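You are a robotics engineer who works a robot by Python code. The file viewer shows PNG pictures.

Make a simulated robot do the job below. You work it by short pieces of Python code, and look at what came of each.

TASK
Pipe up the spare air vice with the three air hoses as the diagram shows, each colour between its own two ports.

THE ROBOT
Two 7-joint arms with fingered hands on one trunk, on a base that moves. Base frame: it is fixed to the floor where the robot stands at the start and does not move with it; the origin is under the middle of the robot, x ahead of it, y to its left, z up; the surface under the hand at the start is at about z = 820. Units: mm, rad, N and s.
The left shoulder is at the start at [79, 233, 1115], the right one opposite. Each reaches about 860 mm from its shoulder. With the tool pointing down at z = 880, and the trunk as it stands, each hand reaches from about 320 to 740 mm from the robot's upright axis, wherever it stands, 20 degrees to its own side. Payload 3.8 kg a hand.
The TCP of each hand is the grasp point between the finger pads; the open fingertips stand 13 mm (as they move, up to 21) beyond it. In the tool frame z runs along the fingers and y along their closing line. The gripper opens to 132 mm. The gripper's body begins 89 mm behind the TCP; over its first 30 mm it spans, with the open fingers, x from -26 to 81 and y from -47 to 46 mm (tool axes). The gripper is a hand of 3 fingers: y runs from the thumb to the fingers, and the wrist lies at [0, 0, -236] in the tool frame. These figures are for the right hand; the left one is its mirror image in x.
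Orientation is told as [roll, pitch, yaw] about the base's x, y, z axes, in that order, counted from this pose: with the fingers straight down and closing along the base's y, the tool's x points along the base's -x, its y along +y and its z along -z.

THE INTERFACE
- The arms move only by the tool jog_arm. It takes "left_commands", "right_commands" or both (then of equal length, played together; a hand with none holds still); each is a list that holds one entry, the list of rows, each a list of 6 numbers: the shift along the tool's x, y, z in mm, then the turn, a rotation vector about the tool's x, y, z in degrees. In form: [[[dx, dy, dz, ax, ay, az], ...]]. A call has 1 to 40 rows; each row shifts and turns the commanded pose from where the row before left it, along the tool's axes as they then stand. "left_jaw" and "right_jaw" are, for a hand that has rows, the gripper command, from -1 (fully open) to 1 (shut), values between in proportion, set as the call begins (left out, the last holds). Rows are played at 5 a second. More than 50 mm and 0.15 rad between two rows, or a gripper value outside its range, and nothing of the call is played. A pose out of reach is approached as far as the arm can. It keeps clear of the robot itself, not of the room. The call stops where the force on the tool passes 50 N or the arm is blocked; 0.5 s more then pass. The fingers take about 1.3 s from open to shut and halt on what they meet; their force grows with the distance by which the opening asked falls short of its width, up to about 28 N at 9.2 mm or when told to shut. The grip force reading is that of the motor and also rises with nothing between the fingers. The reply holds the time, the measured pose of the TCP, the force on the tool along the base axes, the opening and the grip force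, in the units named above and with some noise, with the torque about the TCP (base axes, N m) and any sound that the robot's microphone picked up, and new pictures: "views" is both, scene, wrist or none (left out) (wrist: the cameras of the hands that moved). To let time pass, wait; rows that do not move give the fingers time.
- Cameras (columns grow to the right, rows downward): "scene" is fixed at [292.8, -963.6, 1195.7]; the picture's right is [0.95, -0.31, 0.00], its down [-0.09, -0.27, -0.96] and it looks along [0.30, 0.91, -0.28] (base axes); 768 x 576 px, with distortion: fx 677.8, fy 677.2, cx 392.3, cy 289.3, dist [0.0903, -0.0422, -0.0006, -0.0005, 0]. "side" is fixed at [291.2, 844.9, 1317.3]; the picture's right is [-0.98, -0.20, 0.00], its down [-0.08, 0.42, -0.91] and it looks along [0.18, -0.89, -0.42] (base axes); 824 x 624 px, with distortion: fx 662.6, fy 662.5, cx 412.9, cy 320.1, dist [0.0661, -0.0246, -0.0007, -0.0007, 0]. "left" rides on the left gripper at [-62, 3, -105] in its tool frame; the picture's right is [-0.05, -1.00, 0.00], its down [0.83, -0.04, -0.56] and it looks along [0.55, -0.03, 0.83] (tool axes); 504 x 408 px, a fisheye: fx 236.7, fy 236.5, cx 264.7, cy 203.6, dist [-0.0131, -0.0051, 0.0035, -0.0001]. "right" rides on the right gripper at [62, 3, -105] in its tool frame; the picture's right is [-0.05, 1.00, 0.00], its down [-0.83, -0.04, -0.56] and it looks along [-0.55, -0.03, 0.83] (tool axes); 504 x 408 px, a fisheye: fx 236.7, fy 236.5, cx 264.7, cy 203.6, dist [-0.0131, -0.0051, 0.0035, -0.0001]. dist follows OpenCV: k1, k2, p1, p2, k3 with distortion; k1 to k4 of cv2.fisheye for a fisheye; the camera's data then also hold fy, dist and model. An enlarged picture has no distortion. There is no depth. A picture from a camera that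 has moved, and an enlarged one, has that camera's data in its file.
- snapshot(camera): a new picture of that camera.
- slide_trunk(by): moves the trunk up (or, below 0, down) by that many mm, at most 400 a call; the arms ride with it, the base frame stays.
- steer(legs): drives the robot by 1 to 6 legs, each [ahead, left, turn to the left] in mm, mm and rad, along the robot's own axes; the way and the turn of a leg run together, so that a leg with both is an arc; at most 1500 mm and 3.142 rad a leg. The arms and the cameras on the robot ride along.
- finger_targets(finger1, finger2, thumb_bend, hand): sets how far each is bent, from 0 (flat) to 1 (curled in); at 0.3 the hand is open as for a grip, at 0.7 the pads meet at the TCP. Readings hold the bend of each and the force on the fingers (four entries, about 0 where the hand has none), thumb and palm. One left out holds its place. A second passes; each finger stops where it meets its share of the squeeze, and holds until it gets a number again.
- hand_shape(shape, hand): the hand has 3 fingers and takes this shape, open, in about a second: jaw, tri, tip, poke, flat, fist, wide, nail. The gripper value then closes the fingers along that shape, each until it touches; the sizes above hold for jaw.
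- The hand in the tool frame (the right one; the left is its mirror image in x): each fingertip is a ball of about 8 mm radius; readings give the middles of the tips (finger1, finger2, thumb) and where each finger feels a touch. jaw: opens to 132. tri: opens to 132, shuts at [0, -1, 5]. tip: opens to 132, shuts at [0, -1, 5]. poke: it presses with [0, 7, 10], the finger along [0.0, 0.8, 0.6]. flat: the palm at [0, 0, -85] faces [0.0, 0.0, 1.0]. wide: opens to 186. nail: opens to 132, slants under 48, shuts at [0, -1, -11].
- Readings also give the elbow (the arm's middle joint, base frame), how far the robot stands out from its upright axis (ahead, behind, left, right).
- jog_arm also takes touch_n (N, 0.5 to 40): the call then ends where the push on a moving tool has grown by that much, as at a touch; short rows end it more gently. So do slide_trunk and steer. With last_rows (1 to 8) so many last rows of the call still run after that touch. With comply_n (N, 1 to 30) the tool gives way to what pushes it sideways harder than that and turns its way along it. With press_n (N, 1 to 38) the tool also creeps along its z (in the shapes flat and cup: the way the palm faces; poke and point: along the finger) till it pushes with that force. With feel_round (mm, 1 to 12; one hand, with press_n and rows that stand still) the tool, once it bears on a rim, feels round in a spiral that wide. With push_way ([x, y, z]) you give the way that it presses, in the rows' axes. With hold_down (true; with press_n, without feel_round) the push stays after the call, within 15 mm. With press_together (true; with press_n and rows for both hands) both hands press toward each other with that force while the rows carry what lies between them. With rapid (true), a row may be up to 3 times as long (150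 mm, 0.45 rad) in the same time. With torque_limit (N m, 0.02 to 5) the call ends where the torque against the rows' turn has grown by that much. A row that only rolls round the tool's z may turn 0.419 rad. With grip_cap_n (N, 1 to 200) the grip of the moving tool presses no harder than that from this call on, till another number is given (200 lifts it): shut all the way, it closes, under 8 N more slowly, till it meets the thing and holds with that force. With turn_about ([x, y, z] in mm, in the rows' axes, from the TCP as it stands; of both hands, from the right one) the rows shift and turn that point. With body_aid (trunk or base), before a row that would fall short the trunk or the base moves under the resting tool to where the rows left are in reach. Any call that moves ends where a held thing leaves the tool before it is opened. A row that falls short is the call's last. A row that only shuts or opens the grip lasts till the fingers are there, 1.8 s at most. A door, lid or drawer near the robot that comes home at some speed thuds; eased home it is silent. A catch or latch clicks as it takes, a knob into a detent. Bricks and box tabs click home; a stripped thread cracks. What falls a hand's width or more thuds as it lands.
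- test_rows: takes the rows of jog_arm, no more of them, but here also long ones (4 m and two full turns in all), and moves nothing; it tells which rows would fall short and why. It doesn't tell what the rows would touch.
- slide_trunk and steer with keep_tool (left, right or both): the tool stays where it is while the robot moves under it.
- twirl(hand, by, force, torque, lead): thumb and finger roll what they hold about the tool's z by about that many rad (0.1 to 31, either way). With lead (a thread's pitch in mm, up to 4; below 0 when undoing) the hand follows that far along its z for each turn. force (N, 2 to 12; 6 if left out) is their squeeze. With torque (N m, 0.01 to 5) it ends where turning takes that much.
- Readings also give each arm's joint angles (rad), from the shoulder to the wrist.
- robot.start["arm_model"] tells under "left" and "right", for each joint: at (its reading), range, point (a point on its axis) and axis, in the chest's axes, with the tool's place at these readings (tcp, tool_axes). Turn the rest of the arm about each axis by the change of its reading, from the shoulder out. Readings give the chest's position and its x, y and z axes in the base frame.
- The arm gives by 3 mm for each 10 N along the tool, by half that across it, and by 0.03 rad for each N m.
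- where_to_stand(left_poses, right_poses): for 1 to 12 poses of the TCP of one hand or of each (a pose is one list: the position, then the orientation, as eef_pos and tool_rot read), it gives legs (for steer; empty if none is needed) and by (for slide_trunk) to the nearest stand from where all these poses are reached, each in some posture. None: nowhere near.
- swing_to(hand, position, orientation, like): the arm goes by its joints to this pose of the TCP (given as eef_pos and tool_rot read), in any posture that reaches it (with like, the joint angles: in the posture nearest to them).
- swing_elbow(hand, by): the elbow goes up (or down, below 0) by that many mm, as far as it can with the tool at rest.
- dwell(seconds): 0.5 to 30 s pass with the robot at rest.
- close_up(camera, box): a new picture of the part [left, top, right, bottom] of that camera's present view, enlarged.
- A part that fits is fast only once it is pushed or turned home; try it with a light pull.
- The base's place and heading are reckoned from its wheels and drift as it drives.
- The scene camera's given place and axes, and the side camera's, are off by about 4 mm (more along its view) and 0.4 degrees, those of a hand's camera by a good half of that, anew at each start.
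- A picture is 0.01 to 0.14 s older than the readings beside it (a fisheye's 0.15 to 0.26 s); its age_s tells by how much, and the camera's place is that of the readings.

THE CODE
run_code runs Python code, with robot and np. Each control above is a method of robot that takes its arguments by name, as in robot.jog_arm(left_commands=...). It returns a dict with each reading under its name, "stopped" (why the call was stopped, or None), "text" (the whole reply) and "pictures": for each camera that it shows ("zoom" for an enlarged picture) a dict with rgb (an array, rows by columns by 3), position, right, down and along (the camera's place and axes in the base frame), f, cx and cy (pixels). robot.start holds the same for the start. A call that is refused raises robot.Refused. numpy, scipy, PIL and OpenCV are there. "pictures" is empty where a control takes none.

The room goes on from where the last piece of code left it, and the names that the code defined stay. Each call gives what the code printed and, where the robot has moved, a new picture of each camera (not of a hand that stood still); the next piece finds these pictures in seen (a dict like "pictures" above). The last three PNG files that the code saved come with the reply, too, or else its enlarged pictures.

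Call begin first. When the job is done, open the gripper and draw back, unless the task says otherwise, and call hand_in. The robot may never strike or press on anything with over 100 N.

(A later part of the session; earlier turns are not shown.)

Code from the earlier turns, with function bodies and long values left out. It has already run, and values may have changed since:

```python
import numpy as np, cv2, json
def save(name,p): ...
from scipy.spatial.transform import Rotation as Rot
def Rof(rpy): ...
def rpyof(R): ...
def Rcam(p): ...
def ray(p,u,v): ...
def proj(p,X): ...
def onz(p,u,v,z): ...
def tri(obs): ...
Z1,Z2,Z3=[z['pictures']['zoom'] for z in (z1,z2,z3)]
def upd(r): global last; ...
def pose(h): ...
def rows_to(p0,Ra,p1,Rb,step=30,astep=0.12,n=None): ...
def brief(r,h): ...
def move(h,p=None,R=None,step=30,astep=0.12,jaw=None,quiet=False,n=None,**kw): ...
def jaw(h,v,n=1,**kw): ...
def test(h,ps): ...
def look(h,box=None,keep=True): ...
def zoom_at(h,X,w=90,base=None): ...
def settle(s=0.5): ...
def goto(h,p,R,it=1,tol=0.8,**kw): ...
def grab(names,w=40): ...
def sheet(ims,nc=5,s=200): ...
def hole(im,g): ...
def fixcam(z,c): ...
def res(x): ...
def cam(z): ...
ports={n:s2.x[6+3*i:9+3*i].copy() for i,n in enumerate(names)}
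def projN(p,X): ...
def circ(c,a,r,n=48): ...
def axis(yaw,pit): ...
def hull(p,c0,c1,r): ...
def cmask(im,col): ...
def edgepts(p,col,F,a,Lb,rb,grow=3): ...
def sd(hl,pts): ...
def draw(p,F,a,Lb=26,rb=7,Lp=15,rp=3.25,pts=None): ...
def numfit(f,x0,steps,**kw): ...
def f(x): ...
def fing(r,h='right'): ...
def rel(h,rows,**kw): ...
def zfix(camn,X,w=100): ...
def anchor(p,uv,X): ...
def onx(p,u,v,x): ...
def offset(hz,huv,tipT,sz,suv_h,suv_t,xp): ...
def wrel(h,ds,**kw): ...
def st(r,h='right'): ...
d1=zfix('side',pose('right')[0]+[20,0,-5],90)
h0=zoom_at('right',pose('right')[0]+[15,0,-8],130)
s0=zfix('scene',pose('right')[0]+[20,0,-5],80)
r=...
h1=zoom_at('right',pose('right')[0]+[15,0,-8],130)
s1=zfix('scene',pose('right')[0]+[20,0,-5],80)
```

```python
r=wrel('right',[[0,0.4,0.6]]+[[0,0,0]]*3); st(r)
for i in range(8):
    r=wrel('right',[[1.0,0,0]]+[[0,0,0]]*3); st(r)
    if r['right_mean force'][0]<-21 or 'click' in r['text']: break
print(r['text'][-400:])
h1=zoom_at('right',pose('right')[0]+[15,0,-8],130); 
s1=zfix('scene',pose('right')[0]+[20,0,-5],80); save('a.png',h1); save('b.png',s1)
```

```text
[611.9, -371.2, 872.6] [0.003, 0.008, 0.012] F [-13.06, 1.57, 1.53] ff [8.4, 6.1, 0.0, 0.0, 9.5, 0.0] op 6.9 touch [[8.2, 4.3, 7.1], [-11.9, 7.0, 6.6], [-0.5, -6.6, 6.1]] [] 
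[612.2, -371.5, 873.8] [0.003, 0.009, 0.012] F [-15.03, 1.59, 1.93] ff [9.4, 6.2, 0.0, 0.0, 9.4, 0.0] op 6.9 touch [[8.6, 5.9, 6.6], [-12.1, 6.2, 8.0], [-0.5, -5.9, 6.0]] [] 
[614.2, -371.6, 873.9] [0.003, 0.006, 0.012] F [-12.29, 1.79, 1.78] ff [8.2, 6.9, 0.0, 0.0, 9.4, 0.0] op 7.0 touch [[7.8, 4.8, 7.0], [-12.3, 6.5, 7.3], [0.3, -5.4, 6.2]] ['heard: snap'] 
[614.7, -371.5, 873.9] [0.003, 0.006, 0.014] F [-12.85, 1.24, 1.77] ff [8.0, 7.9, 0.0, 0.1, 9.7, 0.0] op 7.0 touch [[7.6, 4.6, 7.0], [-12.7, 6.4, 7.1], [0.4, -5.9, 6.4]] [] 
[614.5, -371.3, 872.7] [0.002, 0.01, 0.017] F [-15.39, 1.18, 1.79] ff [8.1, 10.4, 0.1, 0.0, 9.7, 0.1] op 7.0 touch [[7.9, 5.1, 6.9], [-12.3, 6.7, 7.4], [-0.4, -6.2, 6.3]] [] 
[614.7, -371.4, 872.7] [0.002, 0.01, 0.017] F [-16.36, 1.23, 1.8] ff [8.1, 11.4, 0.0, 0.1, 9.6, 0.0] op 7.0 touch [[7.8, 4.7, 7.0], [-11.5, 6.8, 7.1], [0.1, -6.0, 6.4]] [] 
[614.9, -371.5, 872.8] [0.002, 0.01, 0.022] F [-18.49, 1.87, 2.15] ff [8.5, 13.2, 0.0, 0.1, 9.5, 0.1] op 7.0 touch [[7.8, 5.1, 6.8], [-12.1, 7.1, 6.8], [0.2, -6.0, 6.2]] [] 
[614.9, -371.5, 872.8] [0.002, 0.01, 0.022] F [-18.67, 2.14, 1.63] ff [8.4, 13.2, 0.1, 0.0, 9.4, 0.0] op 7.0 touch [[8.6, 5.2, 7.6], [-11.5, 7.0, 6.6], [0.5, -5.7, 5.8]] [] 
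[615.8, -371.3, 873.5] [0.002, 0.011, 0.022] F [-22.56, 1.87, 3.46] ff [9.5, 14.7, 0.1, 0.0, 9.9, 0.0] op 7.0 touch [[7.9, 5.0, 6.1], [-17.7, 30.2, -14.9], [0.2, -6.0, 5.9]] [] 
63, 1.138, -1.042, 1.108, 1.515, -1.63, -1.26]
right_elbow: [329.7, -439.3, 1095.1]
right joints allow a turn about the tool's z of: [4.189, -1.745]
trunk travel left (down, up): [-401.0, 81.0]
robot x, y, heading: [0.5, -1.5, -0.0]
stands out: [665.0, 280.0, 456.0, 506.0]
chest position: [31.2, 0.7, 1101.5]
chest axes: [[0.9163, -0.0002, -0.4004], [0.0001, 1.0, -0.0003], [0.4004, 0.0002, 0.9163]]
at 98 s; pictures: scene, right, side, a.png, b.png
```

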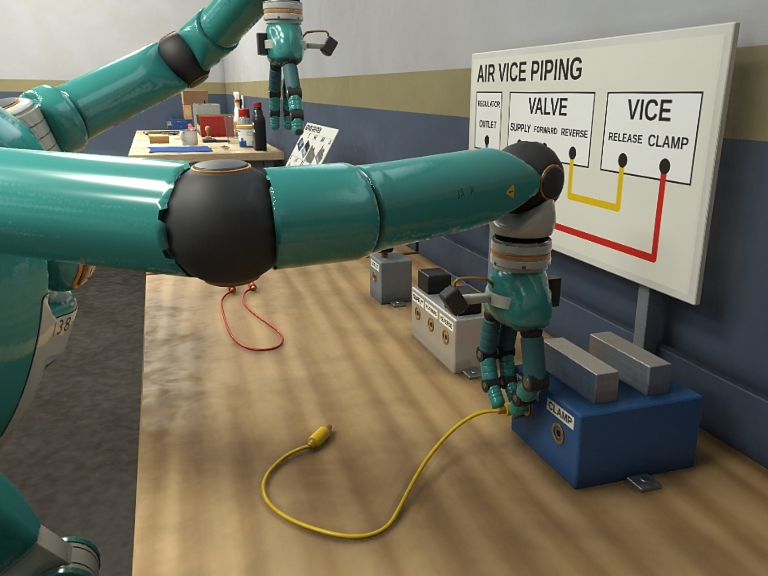

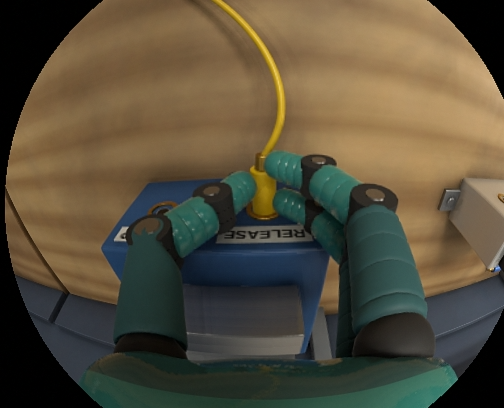

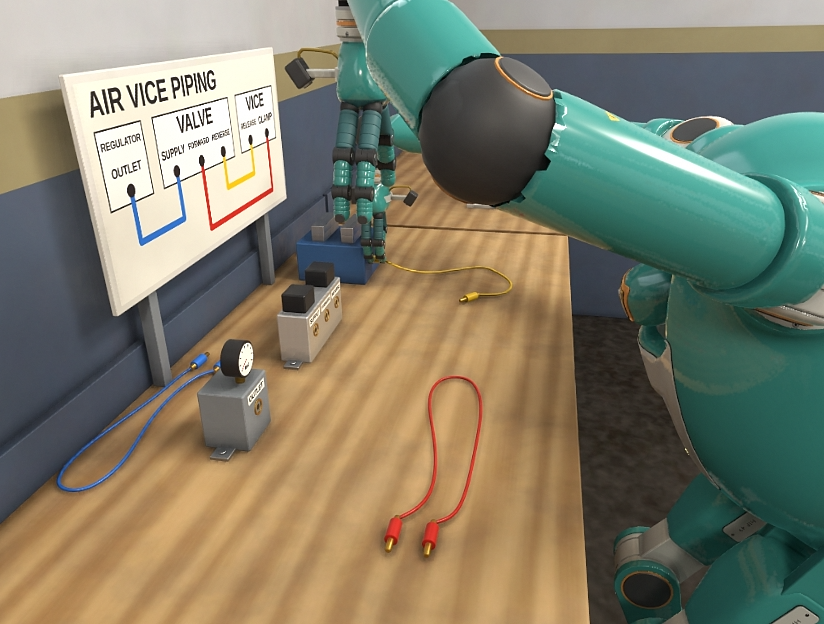

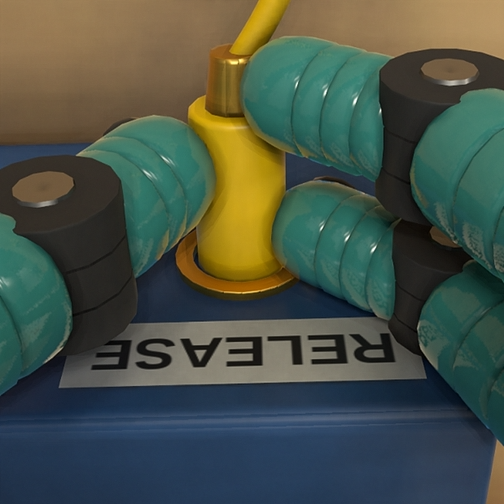

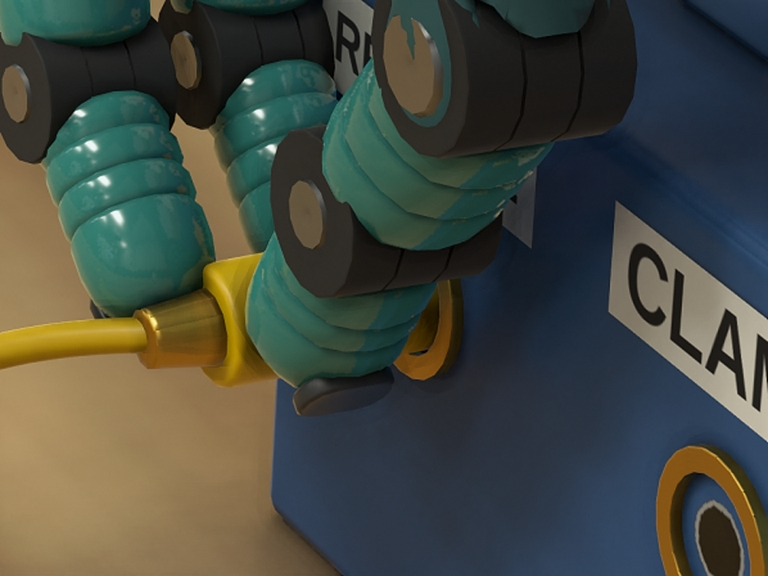

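```python
for i in range(16):
    r=wrel('right',[[-1.5 if i<5 else -0.8,0,0]]+[[0,0,0]]*3); st(r)
    if r['right_mean force'][0]>4.0: break
r=wrel('right',[[1.5,0,0]]+[[0,0,0]]*3); st(r)
r=jaw('right',0.62,n=3); st(r)
r=wrel('right',[[-5,0,2]]+[[-3,0,10]]*3+[[0,0,0]]*3); st(r)
h1=zoom_at('right',ports['release']+[-10,0,0],90); 
s1=zfix('scene',ports['release']+[-10,0,4],80); save('a.png',h1); save('b.png',s1)
d1=zfix('side',ports['release']+[-14,0,4],80); save('c.png',d1)
```

```text
[615.6, -371.3, 873.4] [0.002, 0.008, 0.022] F [-18.32, 1.57, 3.65] ff [8.5, 13.1, 0.0, 0.1, 10.0, 0.0] op 7.0 touch [[7.6, 4.6, 6.9], [-12.5, 7.8, 7.4], [0.7, -6.2, 5.9]] [] 
[615.5, -371.3, 873.4] [0.001, 0.007, 0.019] F [-14.63, 2.0, 3.19] ff [7.8, 12.0, 0.0, 0.0, 9.7, 0.1] op 7.0 touch [[8.0, 5.2, 6.6], [-12.0, 6.5, 7.0], [0.2, -5.7, 6.2]] [] 
[615.4, -371.2, 873.4] [-0.001, 0.004, 0.016] F [-12.77, 0.58, 3.21] ff [7.2, 11.3, 0.0, 0.1, 10.6, 0.0] op 7.0 touch [[8.2, 4.8, 6.8], [-12.7, 7.4, 7.0], [0.0, -6.1, 6.9]] [] 
[615.4, -371.3, 873.4] [0.001, 0.004, 0.016] F [-11.64, 1.64, 3.14] ff [7.3, 11.2, 0.0, 0.0, 9.9, 0.1] op 7.0 touch [[7.8, 5.3, 8.0], [-12.0, 6.3, 7.3], [0.1, -5.8, 6.3]] [] 
[615.4, -371.0, 872.7] [0.002, -0.001, 0.017] F [-7.35, 0.73, 2.53] ff [6.2, 9.7, 0.0, 0.0, 10.1, 0.1] op 7.0 touch [[8.2, 4.4, 7.3], [-11.7, 7.2, 6.6], [0.2, -5.8, 6.3]] [] 
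[615.2, -371.1, 872.9] [0.002, -0.001, 0.017] F [-3.34, 1.85, 0.46] ff [5.3, 8.4, 0.0, 0.1, 9.2, 0.0] op 7.0 touch [[8.2, 5.2, 6.7], [-11.8, 6.0, 6.5], [0.0, -5.7, 6.5]] [] 
[615.0, -371.1, 873.0] [0.002, -0.003, 0.015] F [-1.2, 1.1, 0.17] ff [4.5, 7.4, 0.0, 0.1, 9.1, 0.0] op 7.0 touch [[8.8, 3.6, 7.4], [-12.7, 5.9, 6.6], [-0.1, -5.5, 5.8]] [] 
[615.0, -371.0, 873.0] [0.002, -0.003, 0.015] F [-0.88, 0.58, -0.02] ff [4.3, 7.2, 0.0, 0.0, 9.3, 0.0] op 7.0 touch [[7.9, 4.5, 7.1], [-11.5, 5.4, 6.0], [0.4, -6.6, 5.6]] [] 
[614.3, -371.8, 873.6] [0.002, -0.003, 0.015] F [1.9, 0.07, 0.61] ff [3.9, 6.5, 0.0, 0.0, 9.6, 0.0] op 6.9 touch [[8.3, 4.3, 6.4], [-11.8, 6.1, 7.5], [-0.8, -5.8, 6.3]] [] 
[614.0, -371.8, 873.9] [0.002, -0.003, 0.013] F [3.21, 0.21, 0.53] ff [2.6, 4.3, 0.0, 0.1, 5.7, 0.0] op 6.9 touch [[8.9, 2.9, 7.2], [-12.1, 5.4, 7.5], [-0.1, -6.2, 7.4]] [] 
[613.8, -370.5, 874.8] [0.002, -0.003, 0.013] F [3.13, 0.31, 2.05] ff [1.5, 3.1, 0.0, 0.1, 5.0, 0.0] op 5.5 touch [[9.5, 3.4, 8.8], [-11.8, 6.4, 8.9], [-0.6, -5.8, 8.1]] [] 
[612.9, -371.5, 875.2] [0.002, -0.003, 0.011] F [3.63, -0.53, 2.38] ff [0.9, 2.9, 0.0, 0.0, 4.5, 0.0] op 5.4 touch [[9.5, 2.0, 9.5], [-12.2, 5.9, 8.3], [-0.5, -6.7, 7.5]] [] 
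[611.4, -371.6, 874.7] [0.002, -0.005, 0.013] F [4.36, -0.47, 3.19] ff [0.7, 2.9, 0.0, 0.1, 5.0, 0.0] op 5.4 touch [[9.9, 1.7, 8.9], [-12.3, 5.6, 8.1], [0.5, -6.6, 8.0]] [] 
[611.8, -371.6, 874.7] [0.001, -0.003, 0.011] F [1.22, -0.56, 3.47] ff [0.7, 3.2, 0.0, 0.0, 5.3, 0.1] op 5.4 touch [[9.9, 1.7, 8.9], [-11.3, 6.5, 8.1], [0.4, -6.5, 8.1]] [] 
[611.4, -369.9, 874.0] [0.001, -0.001, 0.011] F [0.36, -0.21, 1.03] ff [0.0, 0.0, 0.1, 0.0, 0.0, 0.0] op 25.9 touch None [] 
[595.8, -371.2, 905.9] [0.001, -0.001, 0.013] F [-0.18, 0.14, 0.37] ff [0.1, 0.1, 0.0, 0.1, 0.1, 0.0] op 25.9 touch None []
at 113 s; pictures: scene, right, side, a.png, b.png, c.png
```

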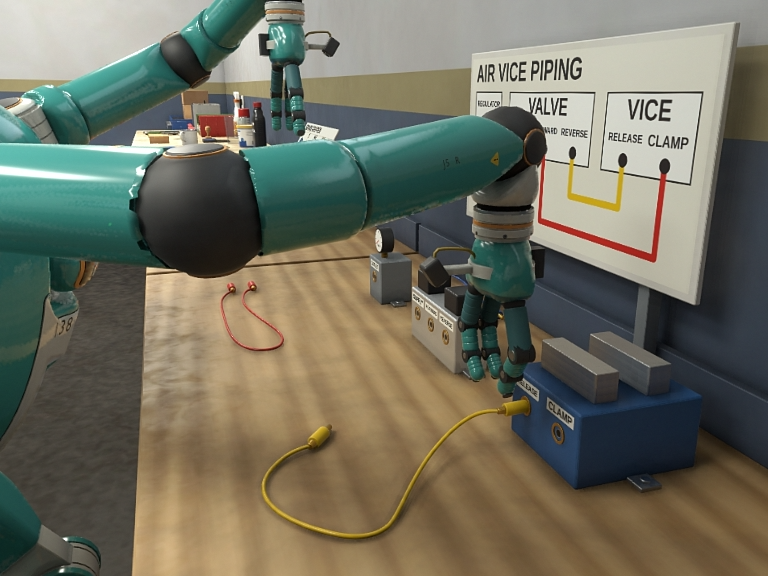

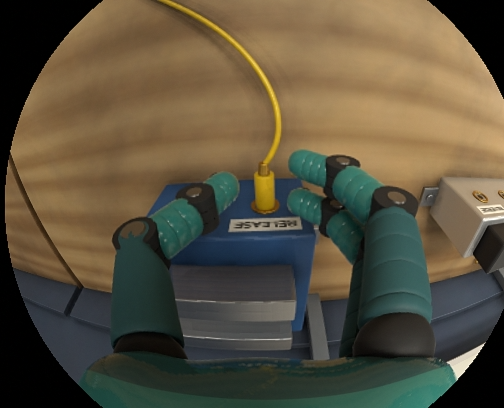

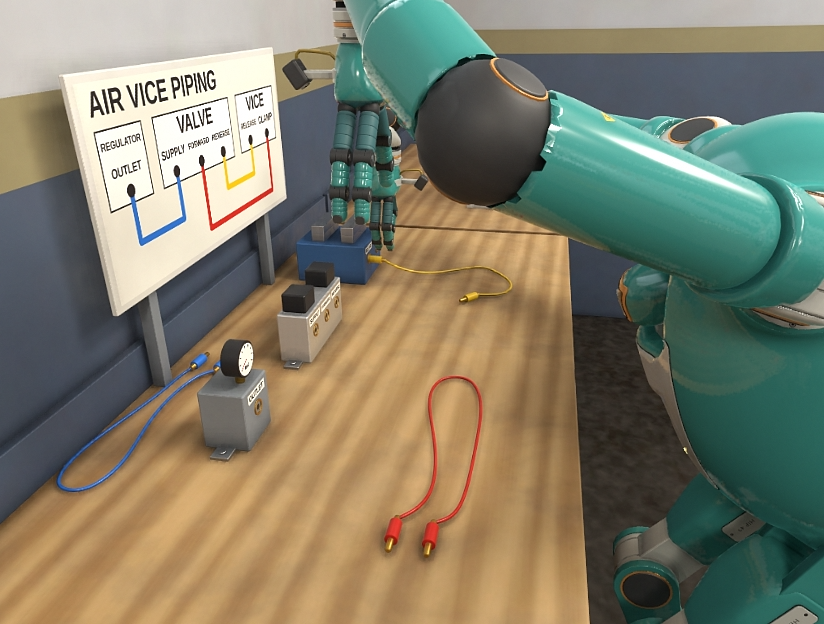

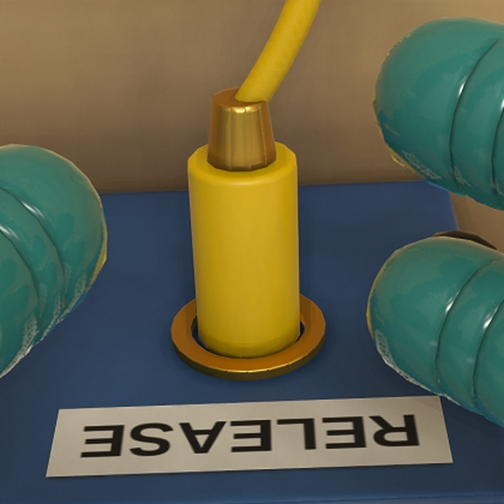

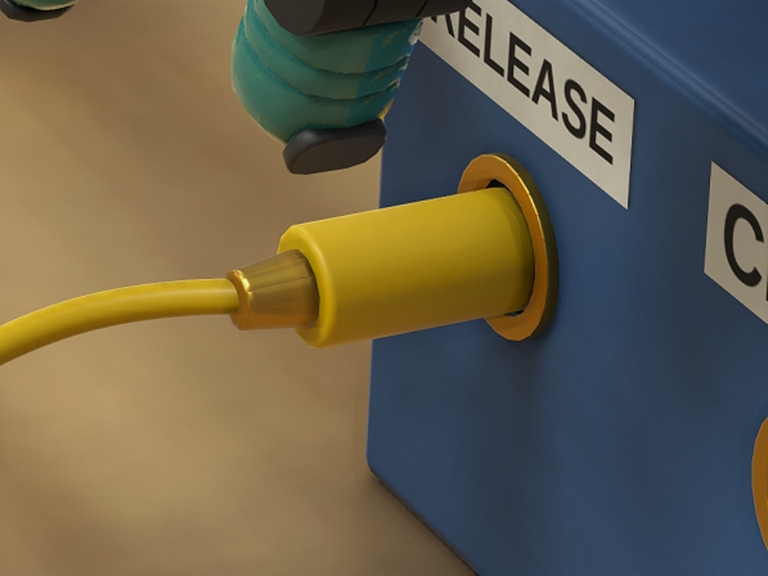

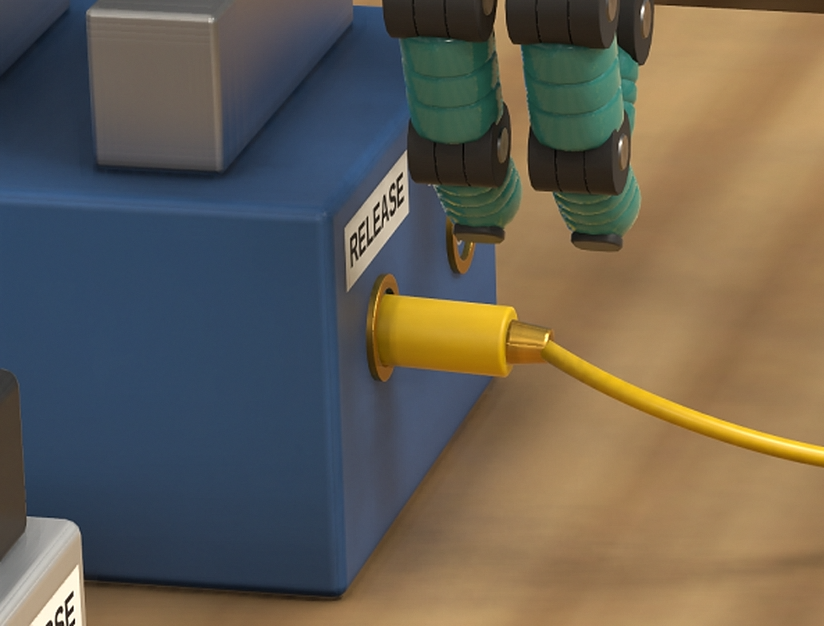

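```python
ZP=822.1
def locate(col,F0,yaw0,w=130,z=ZP,grow=6,name='a.png'):
    F0=np.array([F0[0],F0[1],z],float); a0=axis(yaw0,0)
    zz=zoom_at('right',F0-a0*10,w); p=cam(zz); xx=np.array([F0[0],F0[1],yaw0])
    for g in (grow,3):
        e=edgepts(p,col,np.array([xx[0],xx[1],z]),axis(xx[2],0),26,7,g)
        def f(x):
            F=np.array([x[0],x[1],z]);a=axis(x[2],0); return sd(hull(p,F,F-a*26,6.8),e)
        sf=numfit(f,xx,[.1,.1,.005]); xx=sf.x
    F=np.array([xx[0],xx[1],z]); print('plug',F,'yaw',round(xx[2],3),'res',np.median(abs(sf.fun)))
    save(name,draw(p,F,axis(xx[2],0),pts=e)); return F,xx[2]
goto('right',[540,-350,920],Rof([0,0,0.3]),it=0,jaw=0.3)
goto('right',[418,-302,880],Rof([0,0,0.98]),it=0)
F,yw=locate('y',[426,-293],0.98)
```

```text
right t 114.8 pos [539.9, -350.2, 920.8] rot [0.0, 0.0, 0.295] F [-0.3, 0.1, -0.4] open 46.0 gf 0.1 stop None
right t 116.9 pos [419.0, -300.3, 881.6] rot [0.005, 0.0, 0.982] F [0.4, 0.3, -0.5] open 46.0 gf 0.1 stop None
plug [ 427.66 -291.29  822.1 ] yaw 0.873 res 0.37720214814464803
at 117 s; pictures: scene, right, side, a.png
```

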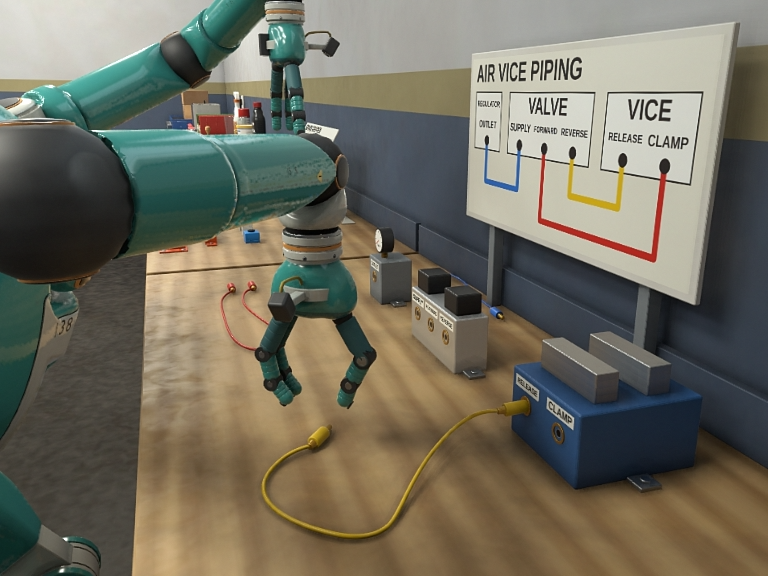

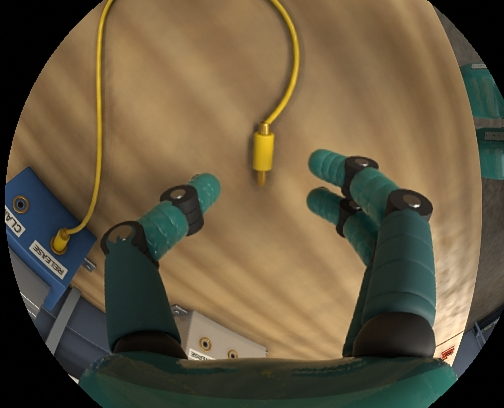

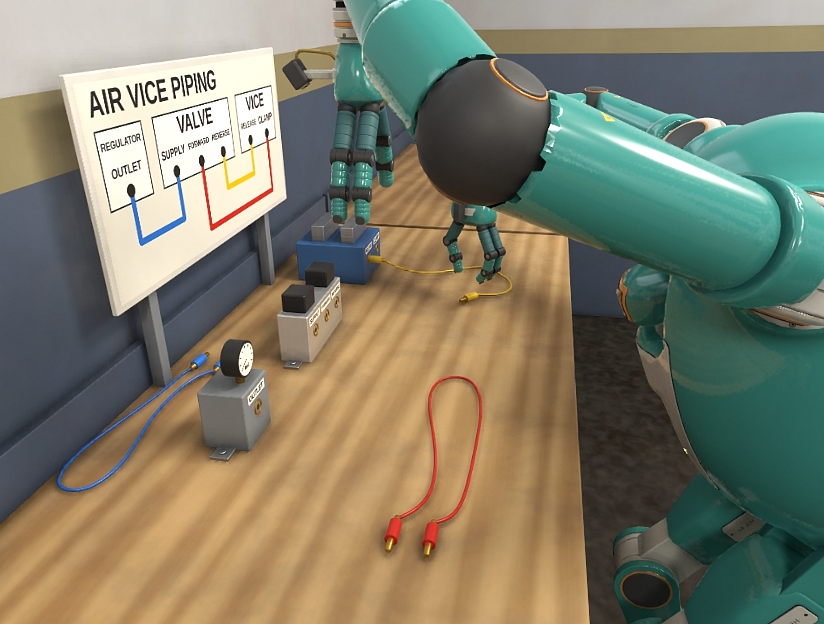

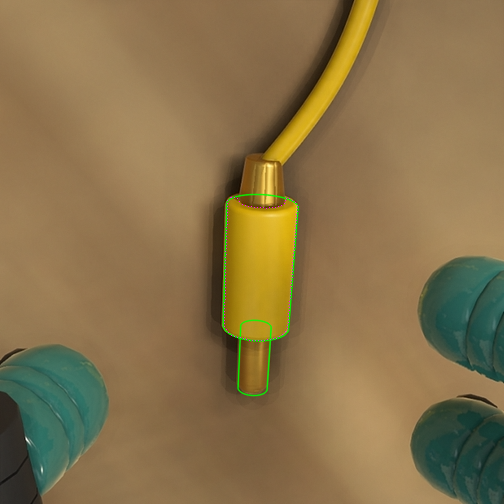

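```python
def pick(col,F,yw,d=13.3,op=0.6,tilt=None):
    def Rg(y): return Rof([0,0,y]) if tilt is None else Rot.from_rotvec(axis(y,0)*tilt).as_matrix()@Rof([0,0,y])
    def Tg(F,y): return F-axis(y,0)*d-Rg(y)@np.array([0,-0.8,12.3])
    T=Tg(F,yw)
    goto('right',T+[0,0,12],Rg(yw),jaw=op,it=1,tol=1.5,step=15)
    F,yw=locate(col,F,yw,grow=4); T=Tg(F,yw)
    move('right',T+[0,0,6],Rg(yw),quiet=True); 
    r=wrel('right',[[0,0,-1]]*11,touch_n=2.5); st(r)
    r=wrel('right',[[0,0,0]]*3); st(r)
    return F,yw
def grip_lift(cap=12,up=25):
    r=jaw('right',1,n=3,grip_cap_n=cap); st(r)
    r=wrel('right',[[0,0,5]]*int(up/5)+[[0]*3]*2); st(r); print(r['right_fingertips'])
    c=zoom_at('right',pose('right')[0]+pose('right')[1]@[0,0,8],120); save('b.png',c); return c
F,yw=pick('y',F,yw)
c=grip_lift()
```

```text
right t 119.5 pos [416.1, -300.8, 844.0] rot [0.0, 0.0, 0.872] F [-0.3, 0.2, 0.5] open 27.7 gf 0.1 stop None
plug [ 427.35 -292.51  822.1 ] yaw 0.878 res 0.7052869739271815
[420.4, -299.3, 836.1] [0.0, -0.001, 0.883] F [0.4, 0.4, 0.0] ff [0.0, 0.0, 0.1, 0.0, 0.1, 0.1] op 27.7 touch None [] stopped in row 7 (right hand): the force on the tool changed by as much as was asked; the commanded pose now lies on the row's line, as far along as the tool got
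[420.5, -299.1, 836.1] [-0.002, -0.001, 0.883] F [-0.05, -0.33, -0.11] ff [0.2, 0.0, 0.0, 0.0, 0.0, 0.0] op 27.7 touch None [] 
[419.6, -301.2, 834.9] [-0.002, -0.001, 0.883] F [-0.03, -0.02, 0.69] ff [5.6, 5.5, 0.1, 0.0, 11.0, 0.1] op 8.5 touch [[11.4, 6.0, 6.1], [-10.1, 6.0, 5.8], [0.6, -7.2, 4.2]] [] 
[419.2, -300.2, 861.1] [-0.002, -0.001, 0.883] F [-0.5, -0.05, -0.39] ff [5.3, 5.6, 0.0, 0.0, 11.0, 0.0] op 8.5 touch [[11.6, 5.2, 6.5], [-10.1, 6.2, 6.4], [0.0, -7.0, 5.6]] [] 
[[12.1, 11.3, 4.8], [-12.0, 12.0, 4.9], [0.0, -14.1, 3.6]]
at 126 s; pictures: scene, right, side, a.png, b.png
```

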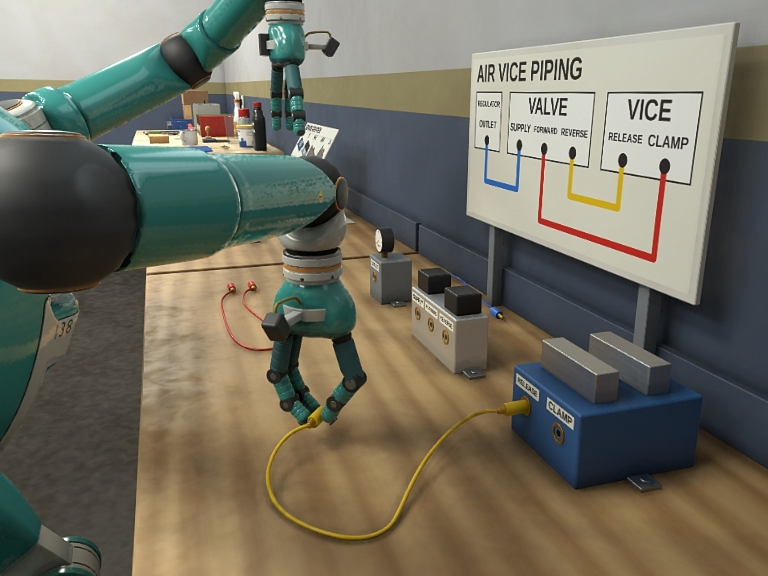

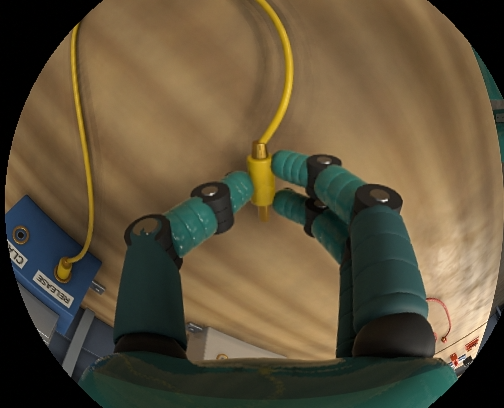

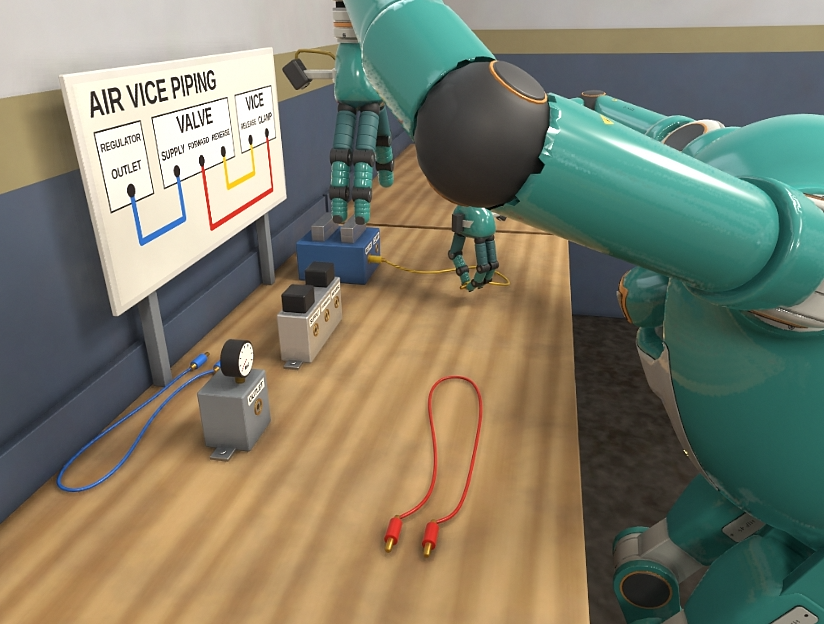

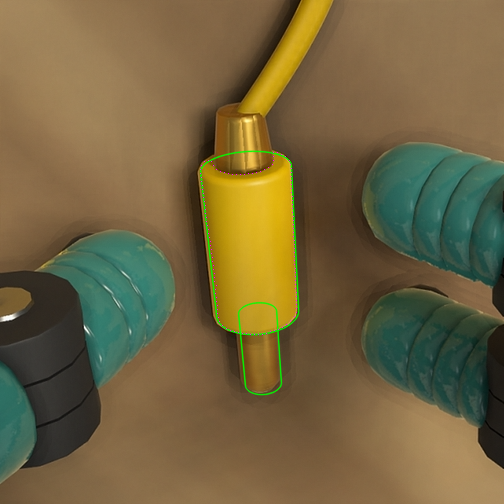

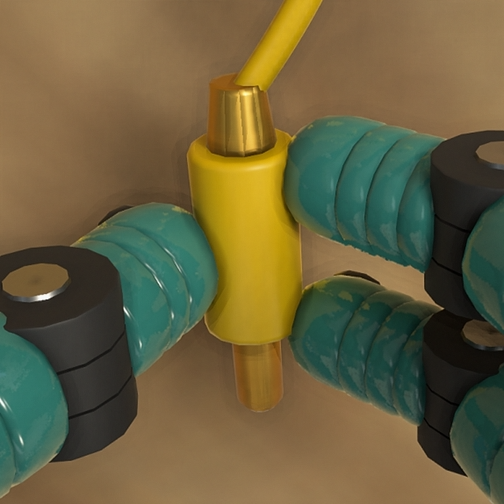

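```python
def fine(col,F,yw,d=14.0):
    # called with the nails on the table: the plug's axis is then 12.7 mm beyond the TCP
    for k in range(3):
        p0,Ra=pose('right'); zc=(p0+Ra@[0,-0.8,12.7])[2]
        F,yw=locate(col,F,yw,z=zc,grow=4)
        q=Ra.T@(F-p0); at=Ra.T@axis(yw,0); e=np.array([q[0]+d,(q-at*d)[1]+0.8,0]); ang=np.arctan2(-at[1],-at[0])
        print('front in tool',q,'err',e,'ang',round(ang,3))
        if abs(e[0])<0.8 and abs(e[1])<1.5 and abs(ang)<0.06: break
        ew=Ra@e; ew[2]=0
        wrel('right',[[0,0,3]]); p1,Rb=pose('right')
        move('right',p1+ew,Rot.from_rotvec([0,0,-ang]).as_matrix()@Rb,quiet=True)
        r=wrel('right',[[0,0,-1]]*7,touch_n=2.5); r=wrel('right',[[0,0,0]]*2); st(r)
    return F,yw
r=wrel('right',[[0,0,-5]]*4+[[0,0,-1]]*7,touch_n=2.5); st(r)
r=jaw('right',0.62,n=3); st(r)
F,yw=fine('y',F,yw)
c=grip_lift()
```

```text
[419.0, -300.8, 834.5] [-0.002, -0.001, 0.883] F [0.3, 0.4, 0.9] ff [5.6, 5.6, 0.0, 0.0, 11.4, 0.0] op 8.6 touch [[11.1, 6.6, 5.8], [-10.5, 6.0, 5.9], [0.3, -6.9, 5.0]] [] stopped in row 11 (right hand): the force on the tool changed by as much as was asked; the commanded pose now lies on the row's line, as far along as the tool got
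[419.1, -300.8, 834.6] [-0.002, -0.001, 0.883] F [0.1, -0.16, 0.87] ff [0.2, 0.3, 0.0, 0.0, 0.3, 0.0] op 25.5 touch None [] 
plug [ 427.33 -292.22  821.9 ] yaw 0.882 res 1.2879345254693537
front in tool [-11.84  -0.89  12.71] err [ 2.16 -0.06  0.  ] ang 0.001
[416.7, -302.3, 834.5] [-0.002, -0.001, 0.883] F [0.63, -0.18, 0.0] ff [0.0, 0.0, 0.0, 0.0, 0.1, 0.0] op 25.0 touch None [] 
plug [ 425.63 -292.42  821.8 ] yaw 0.883 res 1.355457732969588
front in tool [-13.29  -0.6   12.71] err [0.71 0.2  0.  ] ang 0.0
[416.6, -302.3, 834.6] [-0.002, -0.001, 0.883] F [0.16, 0.11, 0.3] ff [2.7, 2.8, 0.1, 0.0, 5.5, 0.0] op 9.3 touch [[11.7, 5.7, 5.6], [-11.1, 5.5, 5.9], [-0.5, -7.4, 7.2]] [] 
[416.5, -302.6, 862.4] [-0.002, -0.002, 0.883] F [-0.2, -0.04, 0.33] ff [4.9, 4.9, 0.0, 0.0, 9.8, 0.1] op 8.9 touch [[11.9, 7.8, 7.9], [-12.3, 6.7, 7.0], [0.1, -7.3, 5.3]] [] 
[[12.4, 12.9, 5.1], [-11.8, 11.6, 4.7], [0.0, -13.2, 4.1]]
at 136 s; pictures: scene, side, a.png, b.png
```

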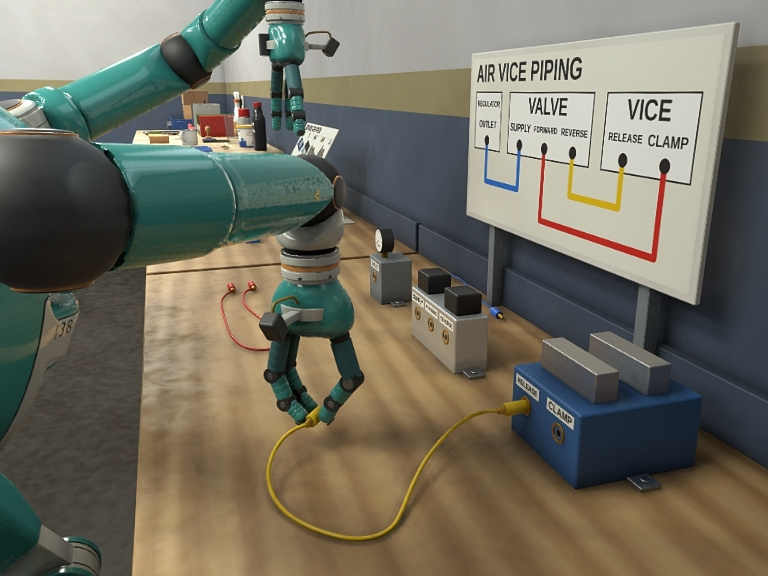

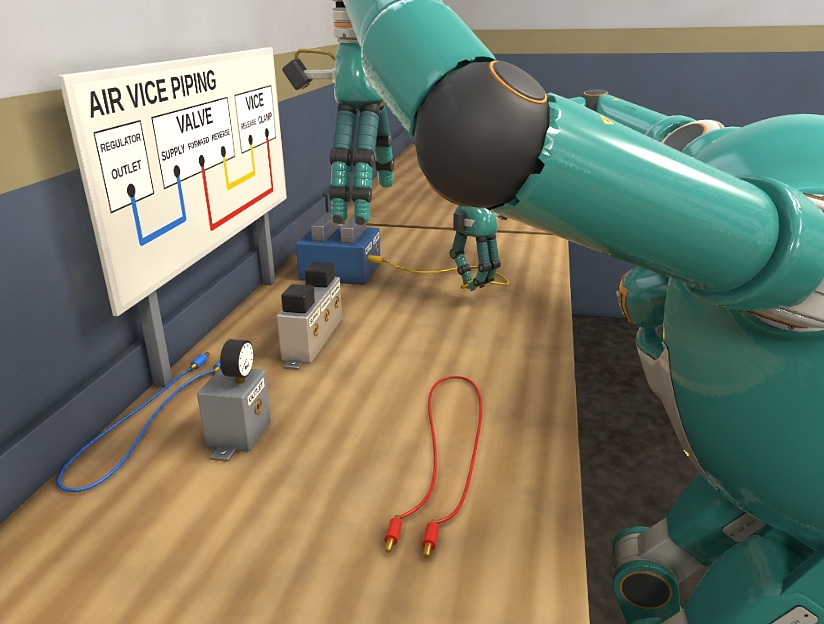

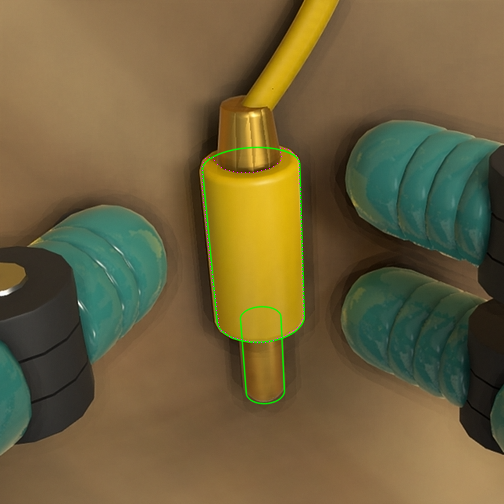

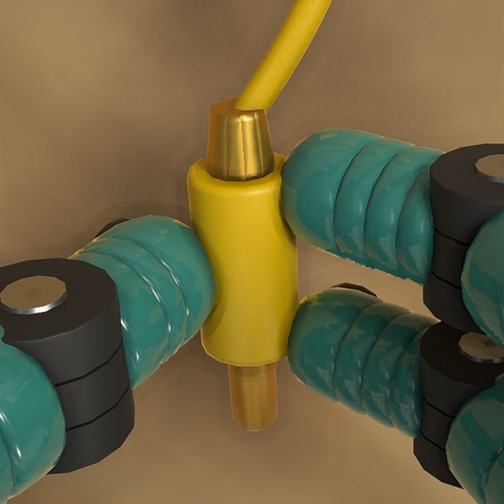

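```python
def prelook(X):
    global h1,s1,d1
    p0=pose('right')[0]
    h1=zoom_at('right',p0+[15,0,-8],130); save('a.png',h1)
    s1=zfix('scene',X+[-15,0,8],70); save('b.png',s1)
    d1=zfix('side',X+[-18,0,5],70); save('c.png',d1)
goto('right',[480,-240,885],Rof([0,0,0.7]),it=0,step=12,astep=0.08)
goto('right',[560,-165,880],Rof([0,0,0.1]),it=0,step=12,astep=0.08)
r=goto('right',[594,-149,872.5],Rof([0,0,0]),it=0,step=8,astep=0.08); st(r)
prelook(ports['reverse'])
```

```text
right t 138.5 pos [481.5, -238.2, 882.3] rot [-0.003, -0.001, 0.699] F [-0.9, -0.8, 0.5] open 8.9 gf 12.0 stop None
right t 141.2 pos [559.0, -167.4, 877.8] rot [-0.002, 0.007, 0.102] F [0.7, -0.7, -0.6] open 8.9 gf 11.6 stop None
right t 143.2 pos [595.9, -148.8, 873.5] rot [0.001, -0.004, -0.005] F [0.7, -0.6, -0.1] open 8.9 gf 11.9 stop None
[595.9, -148.8, 873.5] [0.001, -0.004, -0.005] F [-0.18, -0.08, -0.03] ff [4.7, 4.8, 0.0, 0.0, 9.7, 0.0] op 8.9 touch [[12.7, 7.1, 7.3], [-12.9, 7.0, 6.6], [0.4, -7.3, 6.4]] []
at 143 s; pictures: scene, right, side, a.png, b.png, c.png
```

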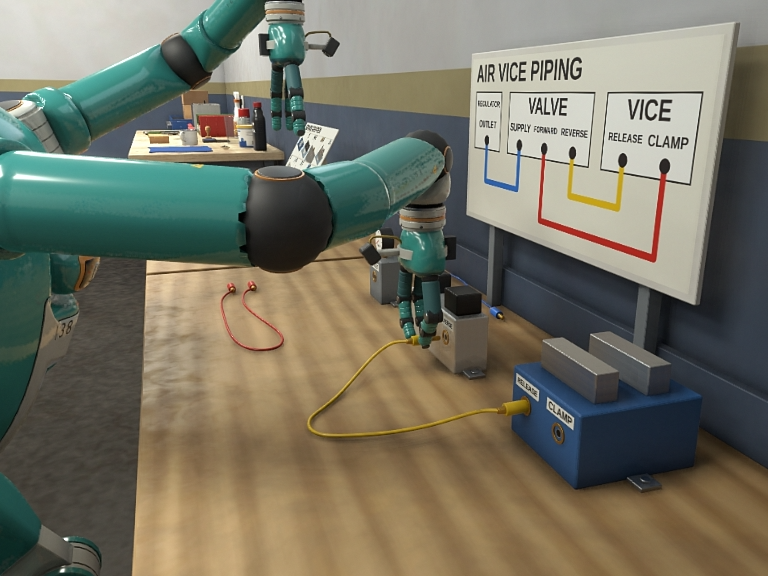

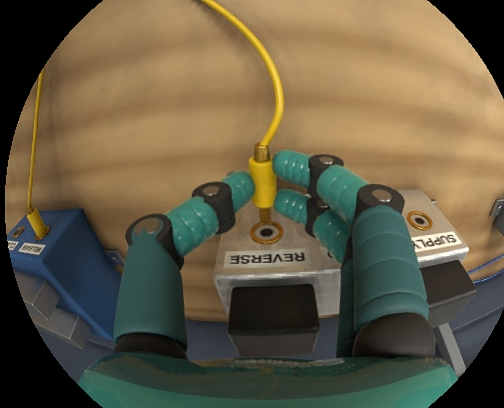

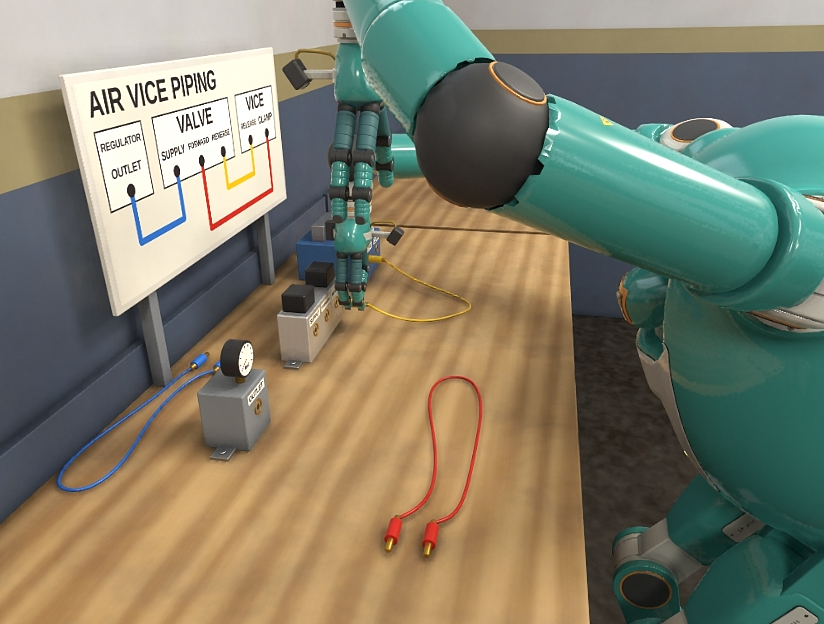

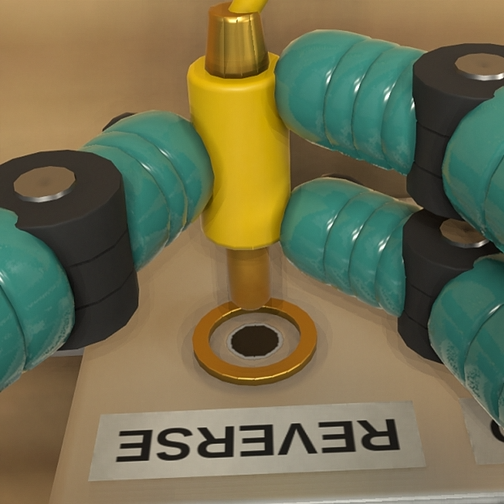

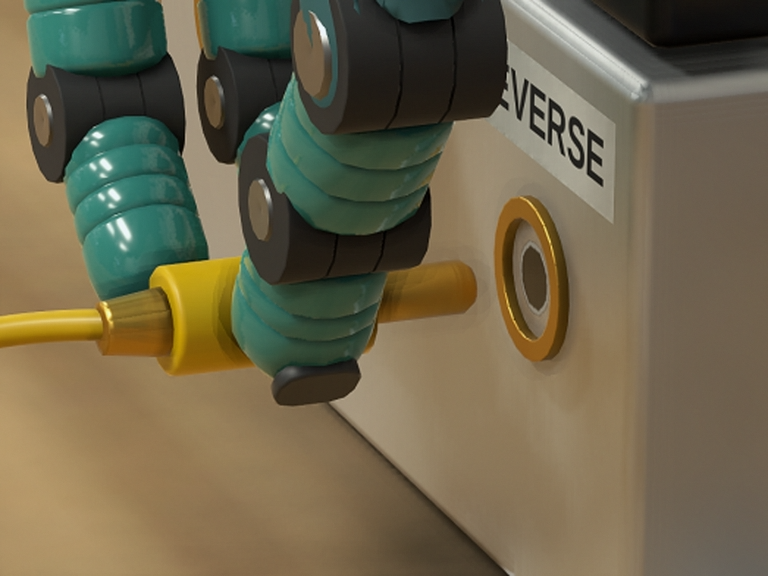

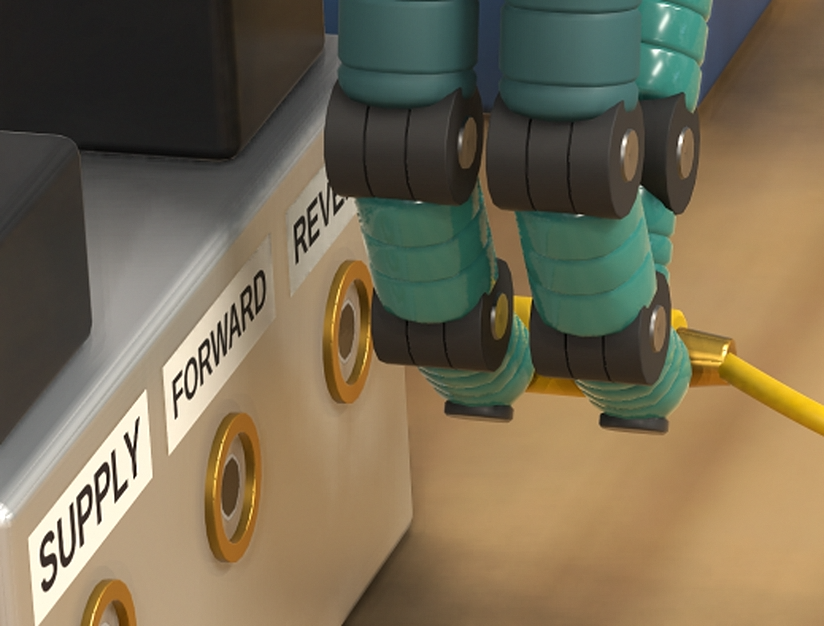

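```python
print('block corner',tri([(Z1,452,273),(Z3,555,63)]),tri([(Z1,415,249),(Z3,541,89)]))
def offset2(hz,huv,tuv,sz,suv_h,suv_t,xp,back=None):
    hc=cam(hz); Hh=onx(hc,*huv,xp); sc=anchor(sz,suv_h,Hh)
    tip,e=tri([(hc,*tuv),(sc,*suv_t)]); print('hole',Hh,'hole-tip',Hh-tip,e,'tip in tool',hz['R'].T@(tip-hz['tcp']))
    if back:
        bk,e=tri([(hc,*back[0]),(sc,*back[1])]); a=tip-bk; print('len',np.linalg.norm(a),'axis%',100*a/np.linalg.norm(a),e)
    return Hh-tip
d=offset2(h1,(255,341),(250,297),s1,(534,277),(468,285),631.7,((235,16),(107,329)))
```

```text
block corner (array([ 637.02, -170.44,  930.58]), [6.2, 6.2]) (array([ 635.02, -132.  ,  929.23]), [7.9, 7.9])
hole [ 631.7  -149.53  862.56] hole-tip [9.24 0.34 0.02] [0.2, 0.2] tip in tool [-26.52  -0.95  11.06]
len 47.72608770202615 axis% [99.99 -1.4   0.91] [0.2, 0.2]
at 143 s; pictures: none, as the robot has not moved
```

```python
def feed(d,depth=8.5):
    r=wrel('right',[[0,d[1],d[2]],[0,0,0]]); 
    n=int(round(d[0]+3)); r=wrel('right',[[(d[0]+3)/n,0,0]]*n+[[0,0,0]]*3,touch_n=6); st(r)
    if r['stopped']: return r
    for i in range(int(np.ceil((depth-3+2.5)/1.2))):
        r=wrel('right',[[1.2,0,0]]+[[0,0,0]]*3); st(r)
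        if r['right_mean force'][0]<-7.0: break
    return r
def postlook(X):
    global h1,s1
    h1=zoom_at('right',pose('right')[0]+[15,0,-8],130); save('a.png',h1)
    s1=zfix('scene',X+[-15,0,8],70); save('b.png',s1)
r=feed(d); postlook(ports['reverse'])
```

```text
[607.5, -148.8, 874.4] [0.002, -0.005, -0.004] F [-1.43, 0.89, -0.99] ff [4.7, 5.8, 0.0, 0.0, 9.5, 0.1] op 8.9 touch [[12.3, 7.2, 7.4], [-11.5, 5.7, 6.7], [0.3, -6.8, 5.7]] [] 
[606.5, -148.8, 873.4] [0.002, -0.005, -0.004] F [-1.31, 1.3, -0.42] ff [4.6, 6.1, 0.0, 0.0, 9.3, 0.1] op 8.9 touch [[10.8, 6.3, 6.5], [-12.1, 6.5, 6.9], [-0.1, -7.3, 5.1]] [] 
[607.0, -148.9, 873.7] [0.002, -0.007, -0.004] F [-1.54, 0.99, 0.25] ff [4.6, 5.8, 0.0, 0.0, 9.2, 0.0] op 8.5 touch [[11.0, 5.6, 7.4], [-12.2, 7.6, 6.9], [0.3, -6.8, 5.7]] [] 
[609.1, -148.7, 873.7] [0.002, -0.005, -0.004] F [-3.49, 0.85, 0.23] ff [4.7, 5.6, 0.0, 0.1, 9.5, 0.0] op 8.4 touch [[12.3, 5.8, 6.8], [-11.7, 7.0, 6.7], [-0.5, -6.4, 5.8]] [] 
[609.6, -149.1, 873.9] [0.002, -0.004, -0.004] F [-4.37, 1.06, 0.53] ff [4.7, 5.9, 0.0, 0.0, 9.3, 0.0] op 8.4 touch [[11.2, 6.3, 7.9], [-10.5, 6.6, 7.5], [-0.6, -6.9, 5.5]] [] 
[611.7, -148.5, 874.7] [0.002, -0.003, -0.001] F [-4.61, 1.14, 0.37] ff [4.5, 7.4, 0.1, 0.0, 9.6, 0.0] op 9.0 touch [[10.7, 5.9, 6.7], [-11.2, 7.0, 6.6], [0.2, -6.7, 5.7]] [] 
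[613.0, -149.7, 873.5] [0.002, -0.001, 0.001] F [-6.96, 0.23, -0.07] ff [4.7, 9.4, 0.0, 0.0, 10.0, 0.1] op 9.1 touch [[10.9, 5.2, 7.1], [-11.9, 6.6, 7.0], [-0.2, -7.5, 5.9]] [] 
[613.5, -149.7, 873.7] [0.0, -0.002, 0.003] F [-9.98, -0.47, -1.05] ff [4.7, 12.3, 0.0, 0.0, 10.0, 0.0] op 9.1 touch [[11.0, 6.2, 7.6], [-12.3, 7.9, 6.7], [-0.2, -7.5, 6.3]] []
at 153 s; pictures: scene, right, side, a.png, b.png
```

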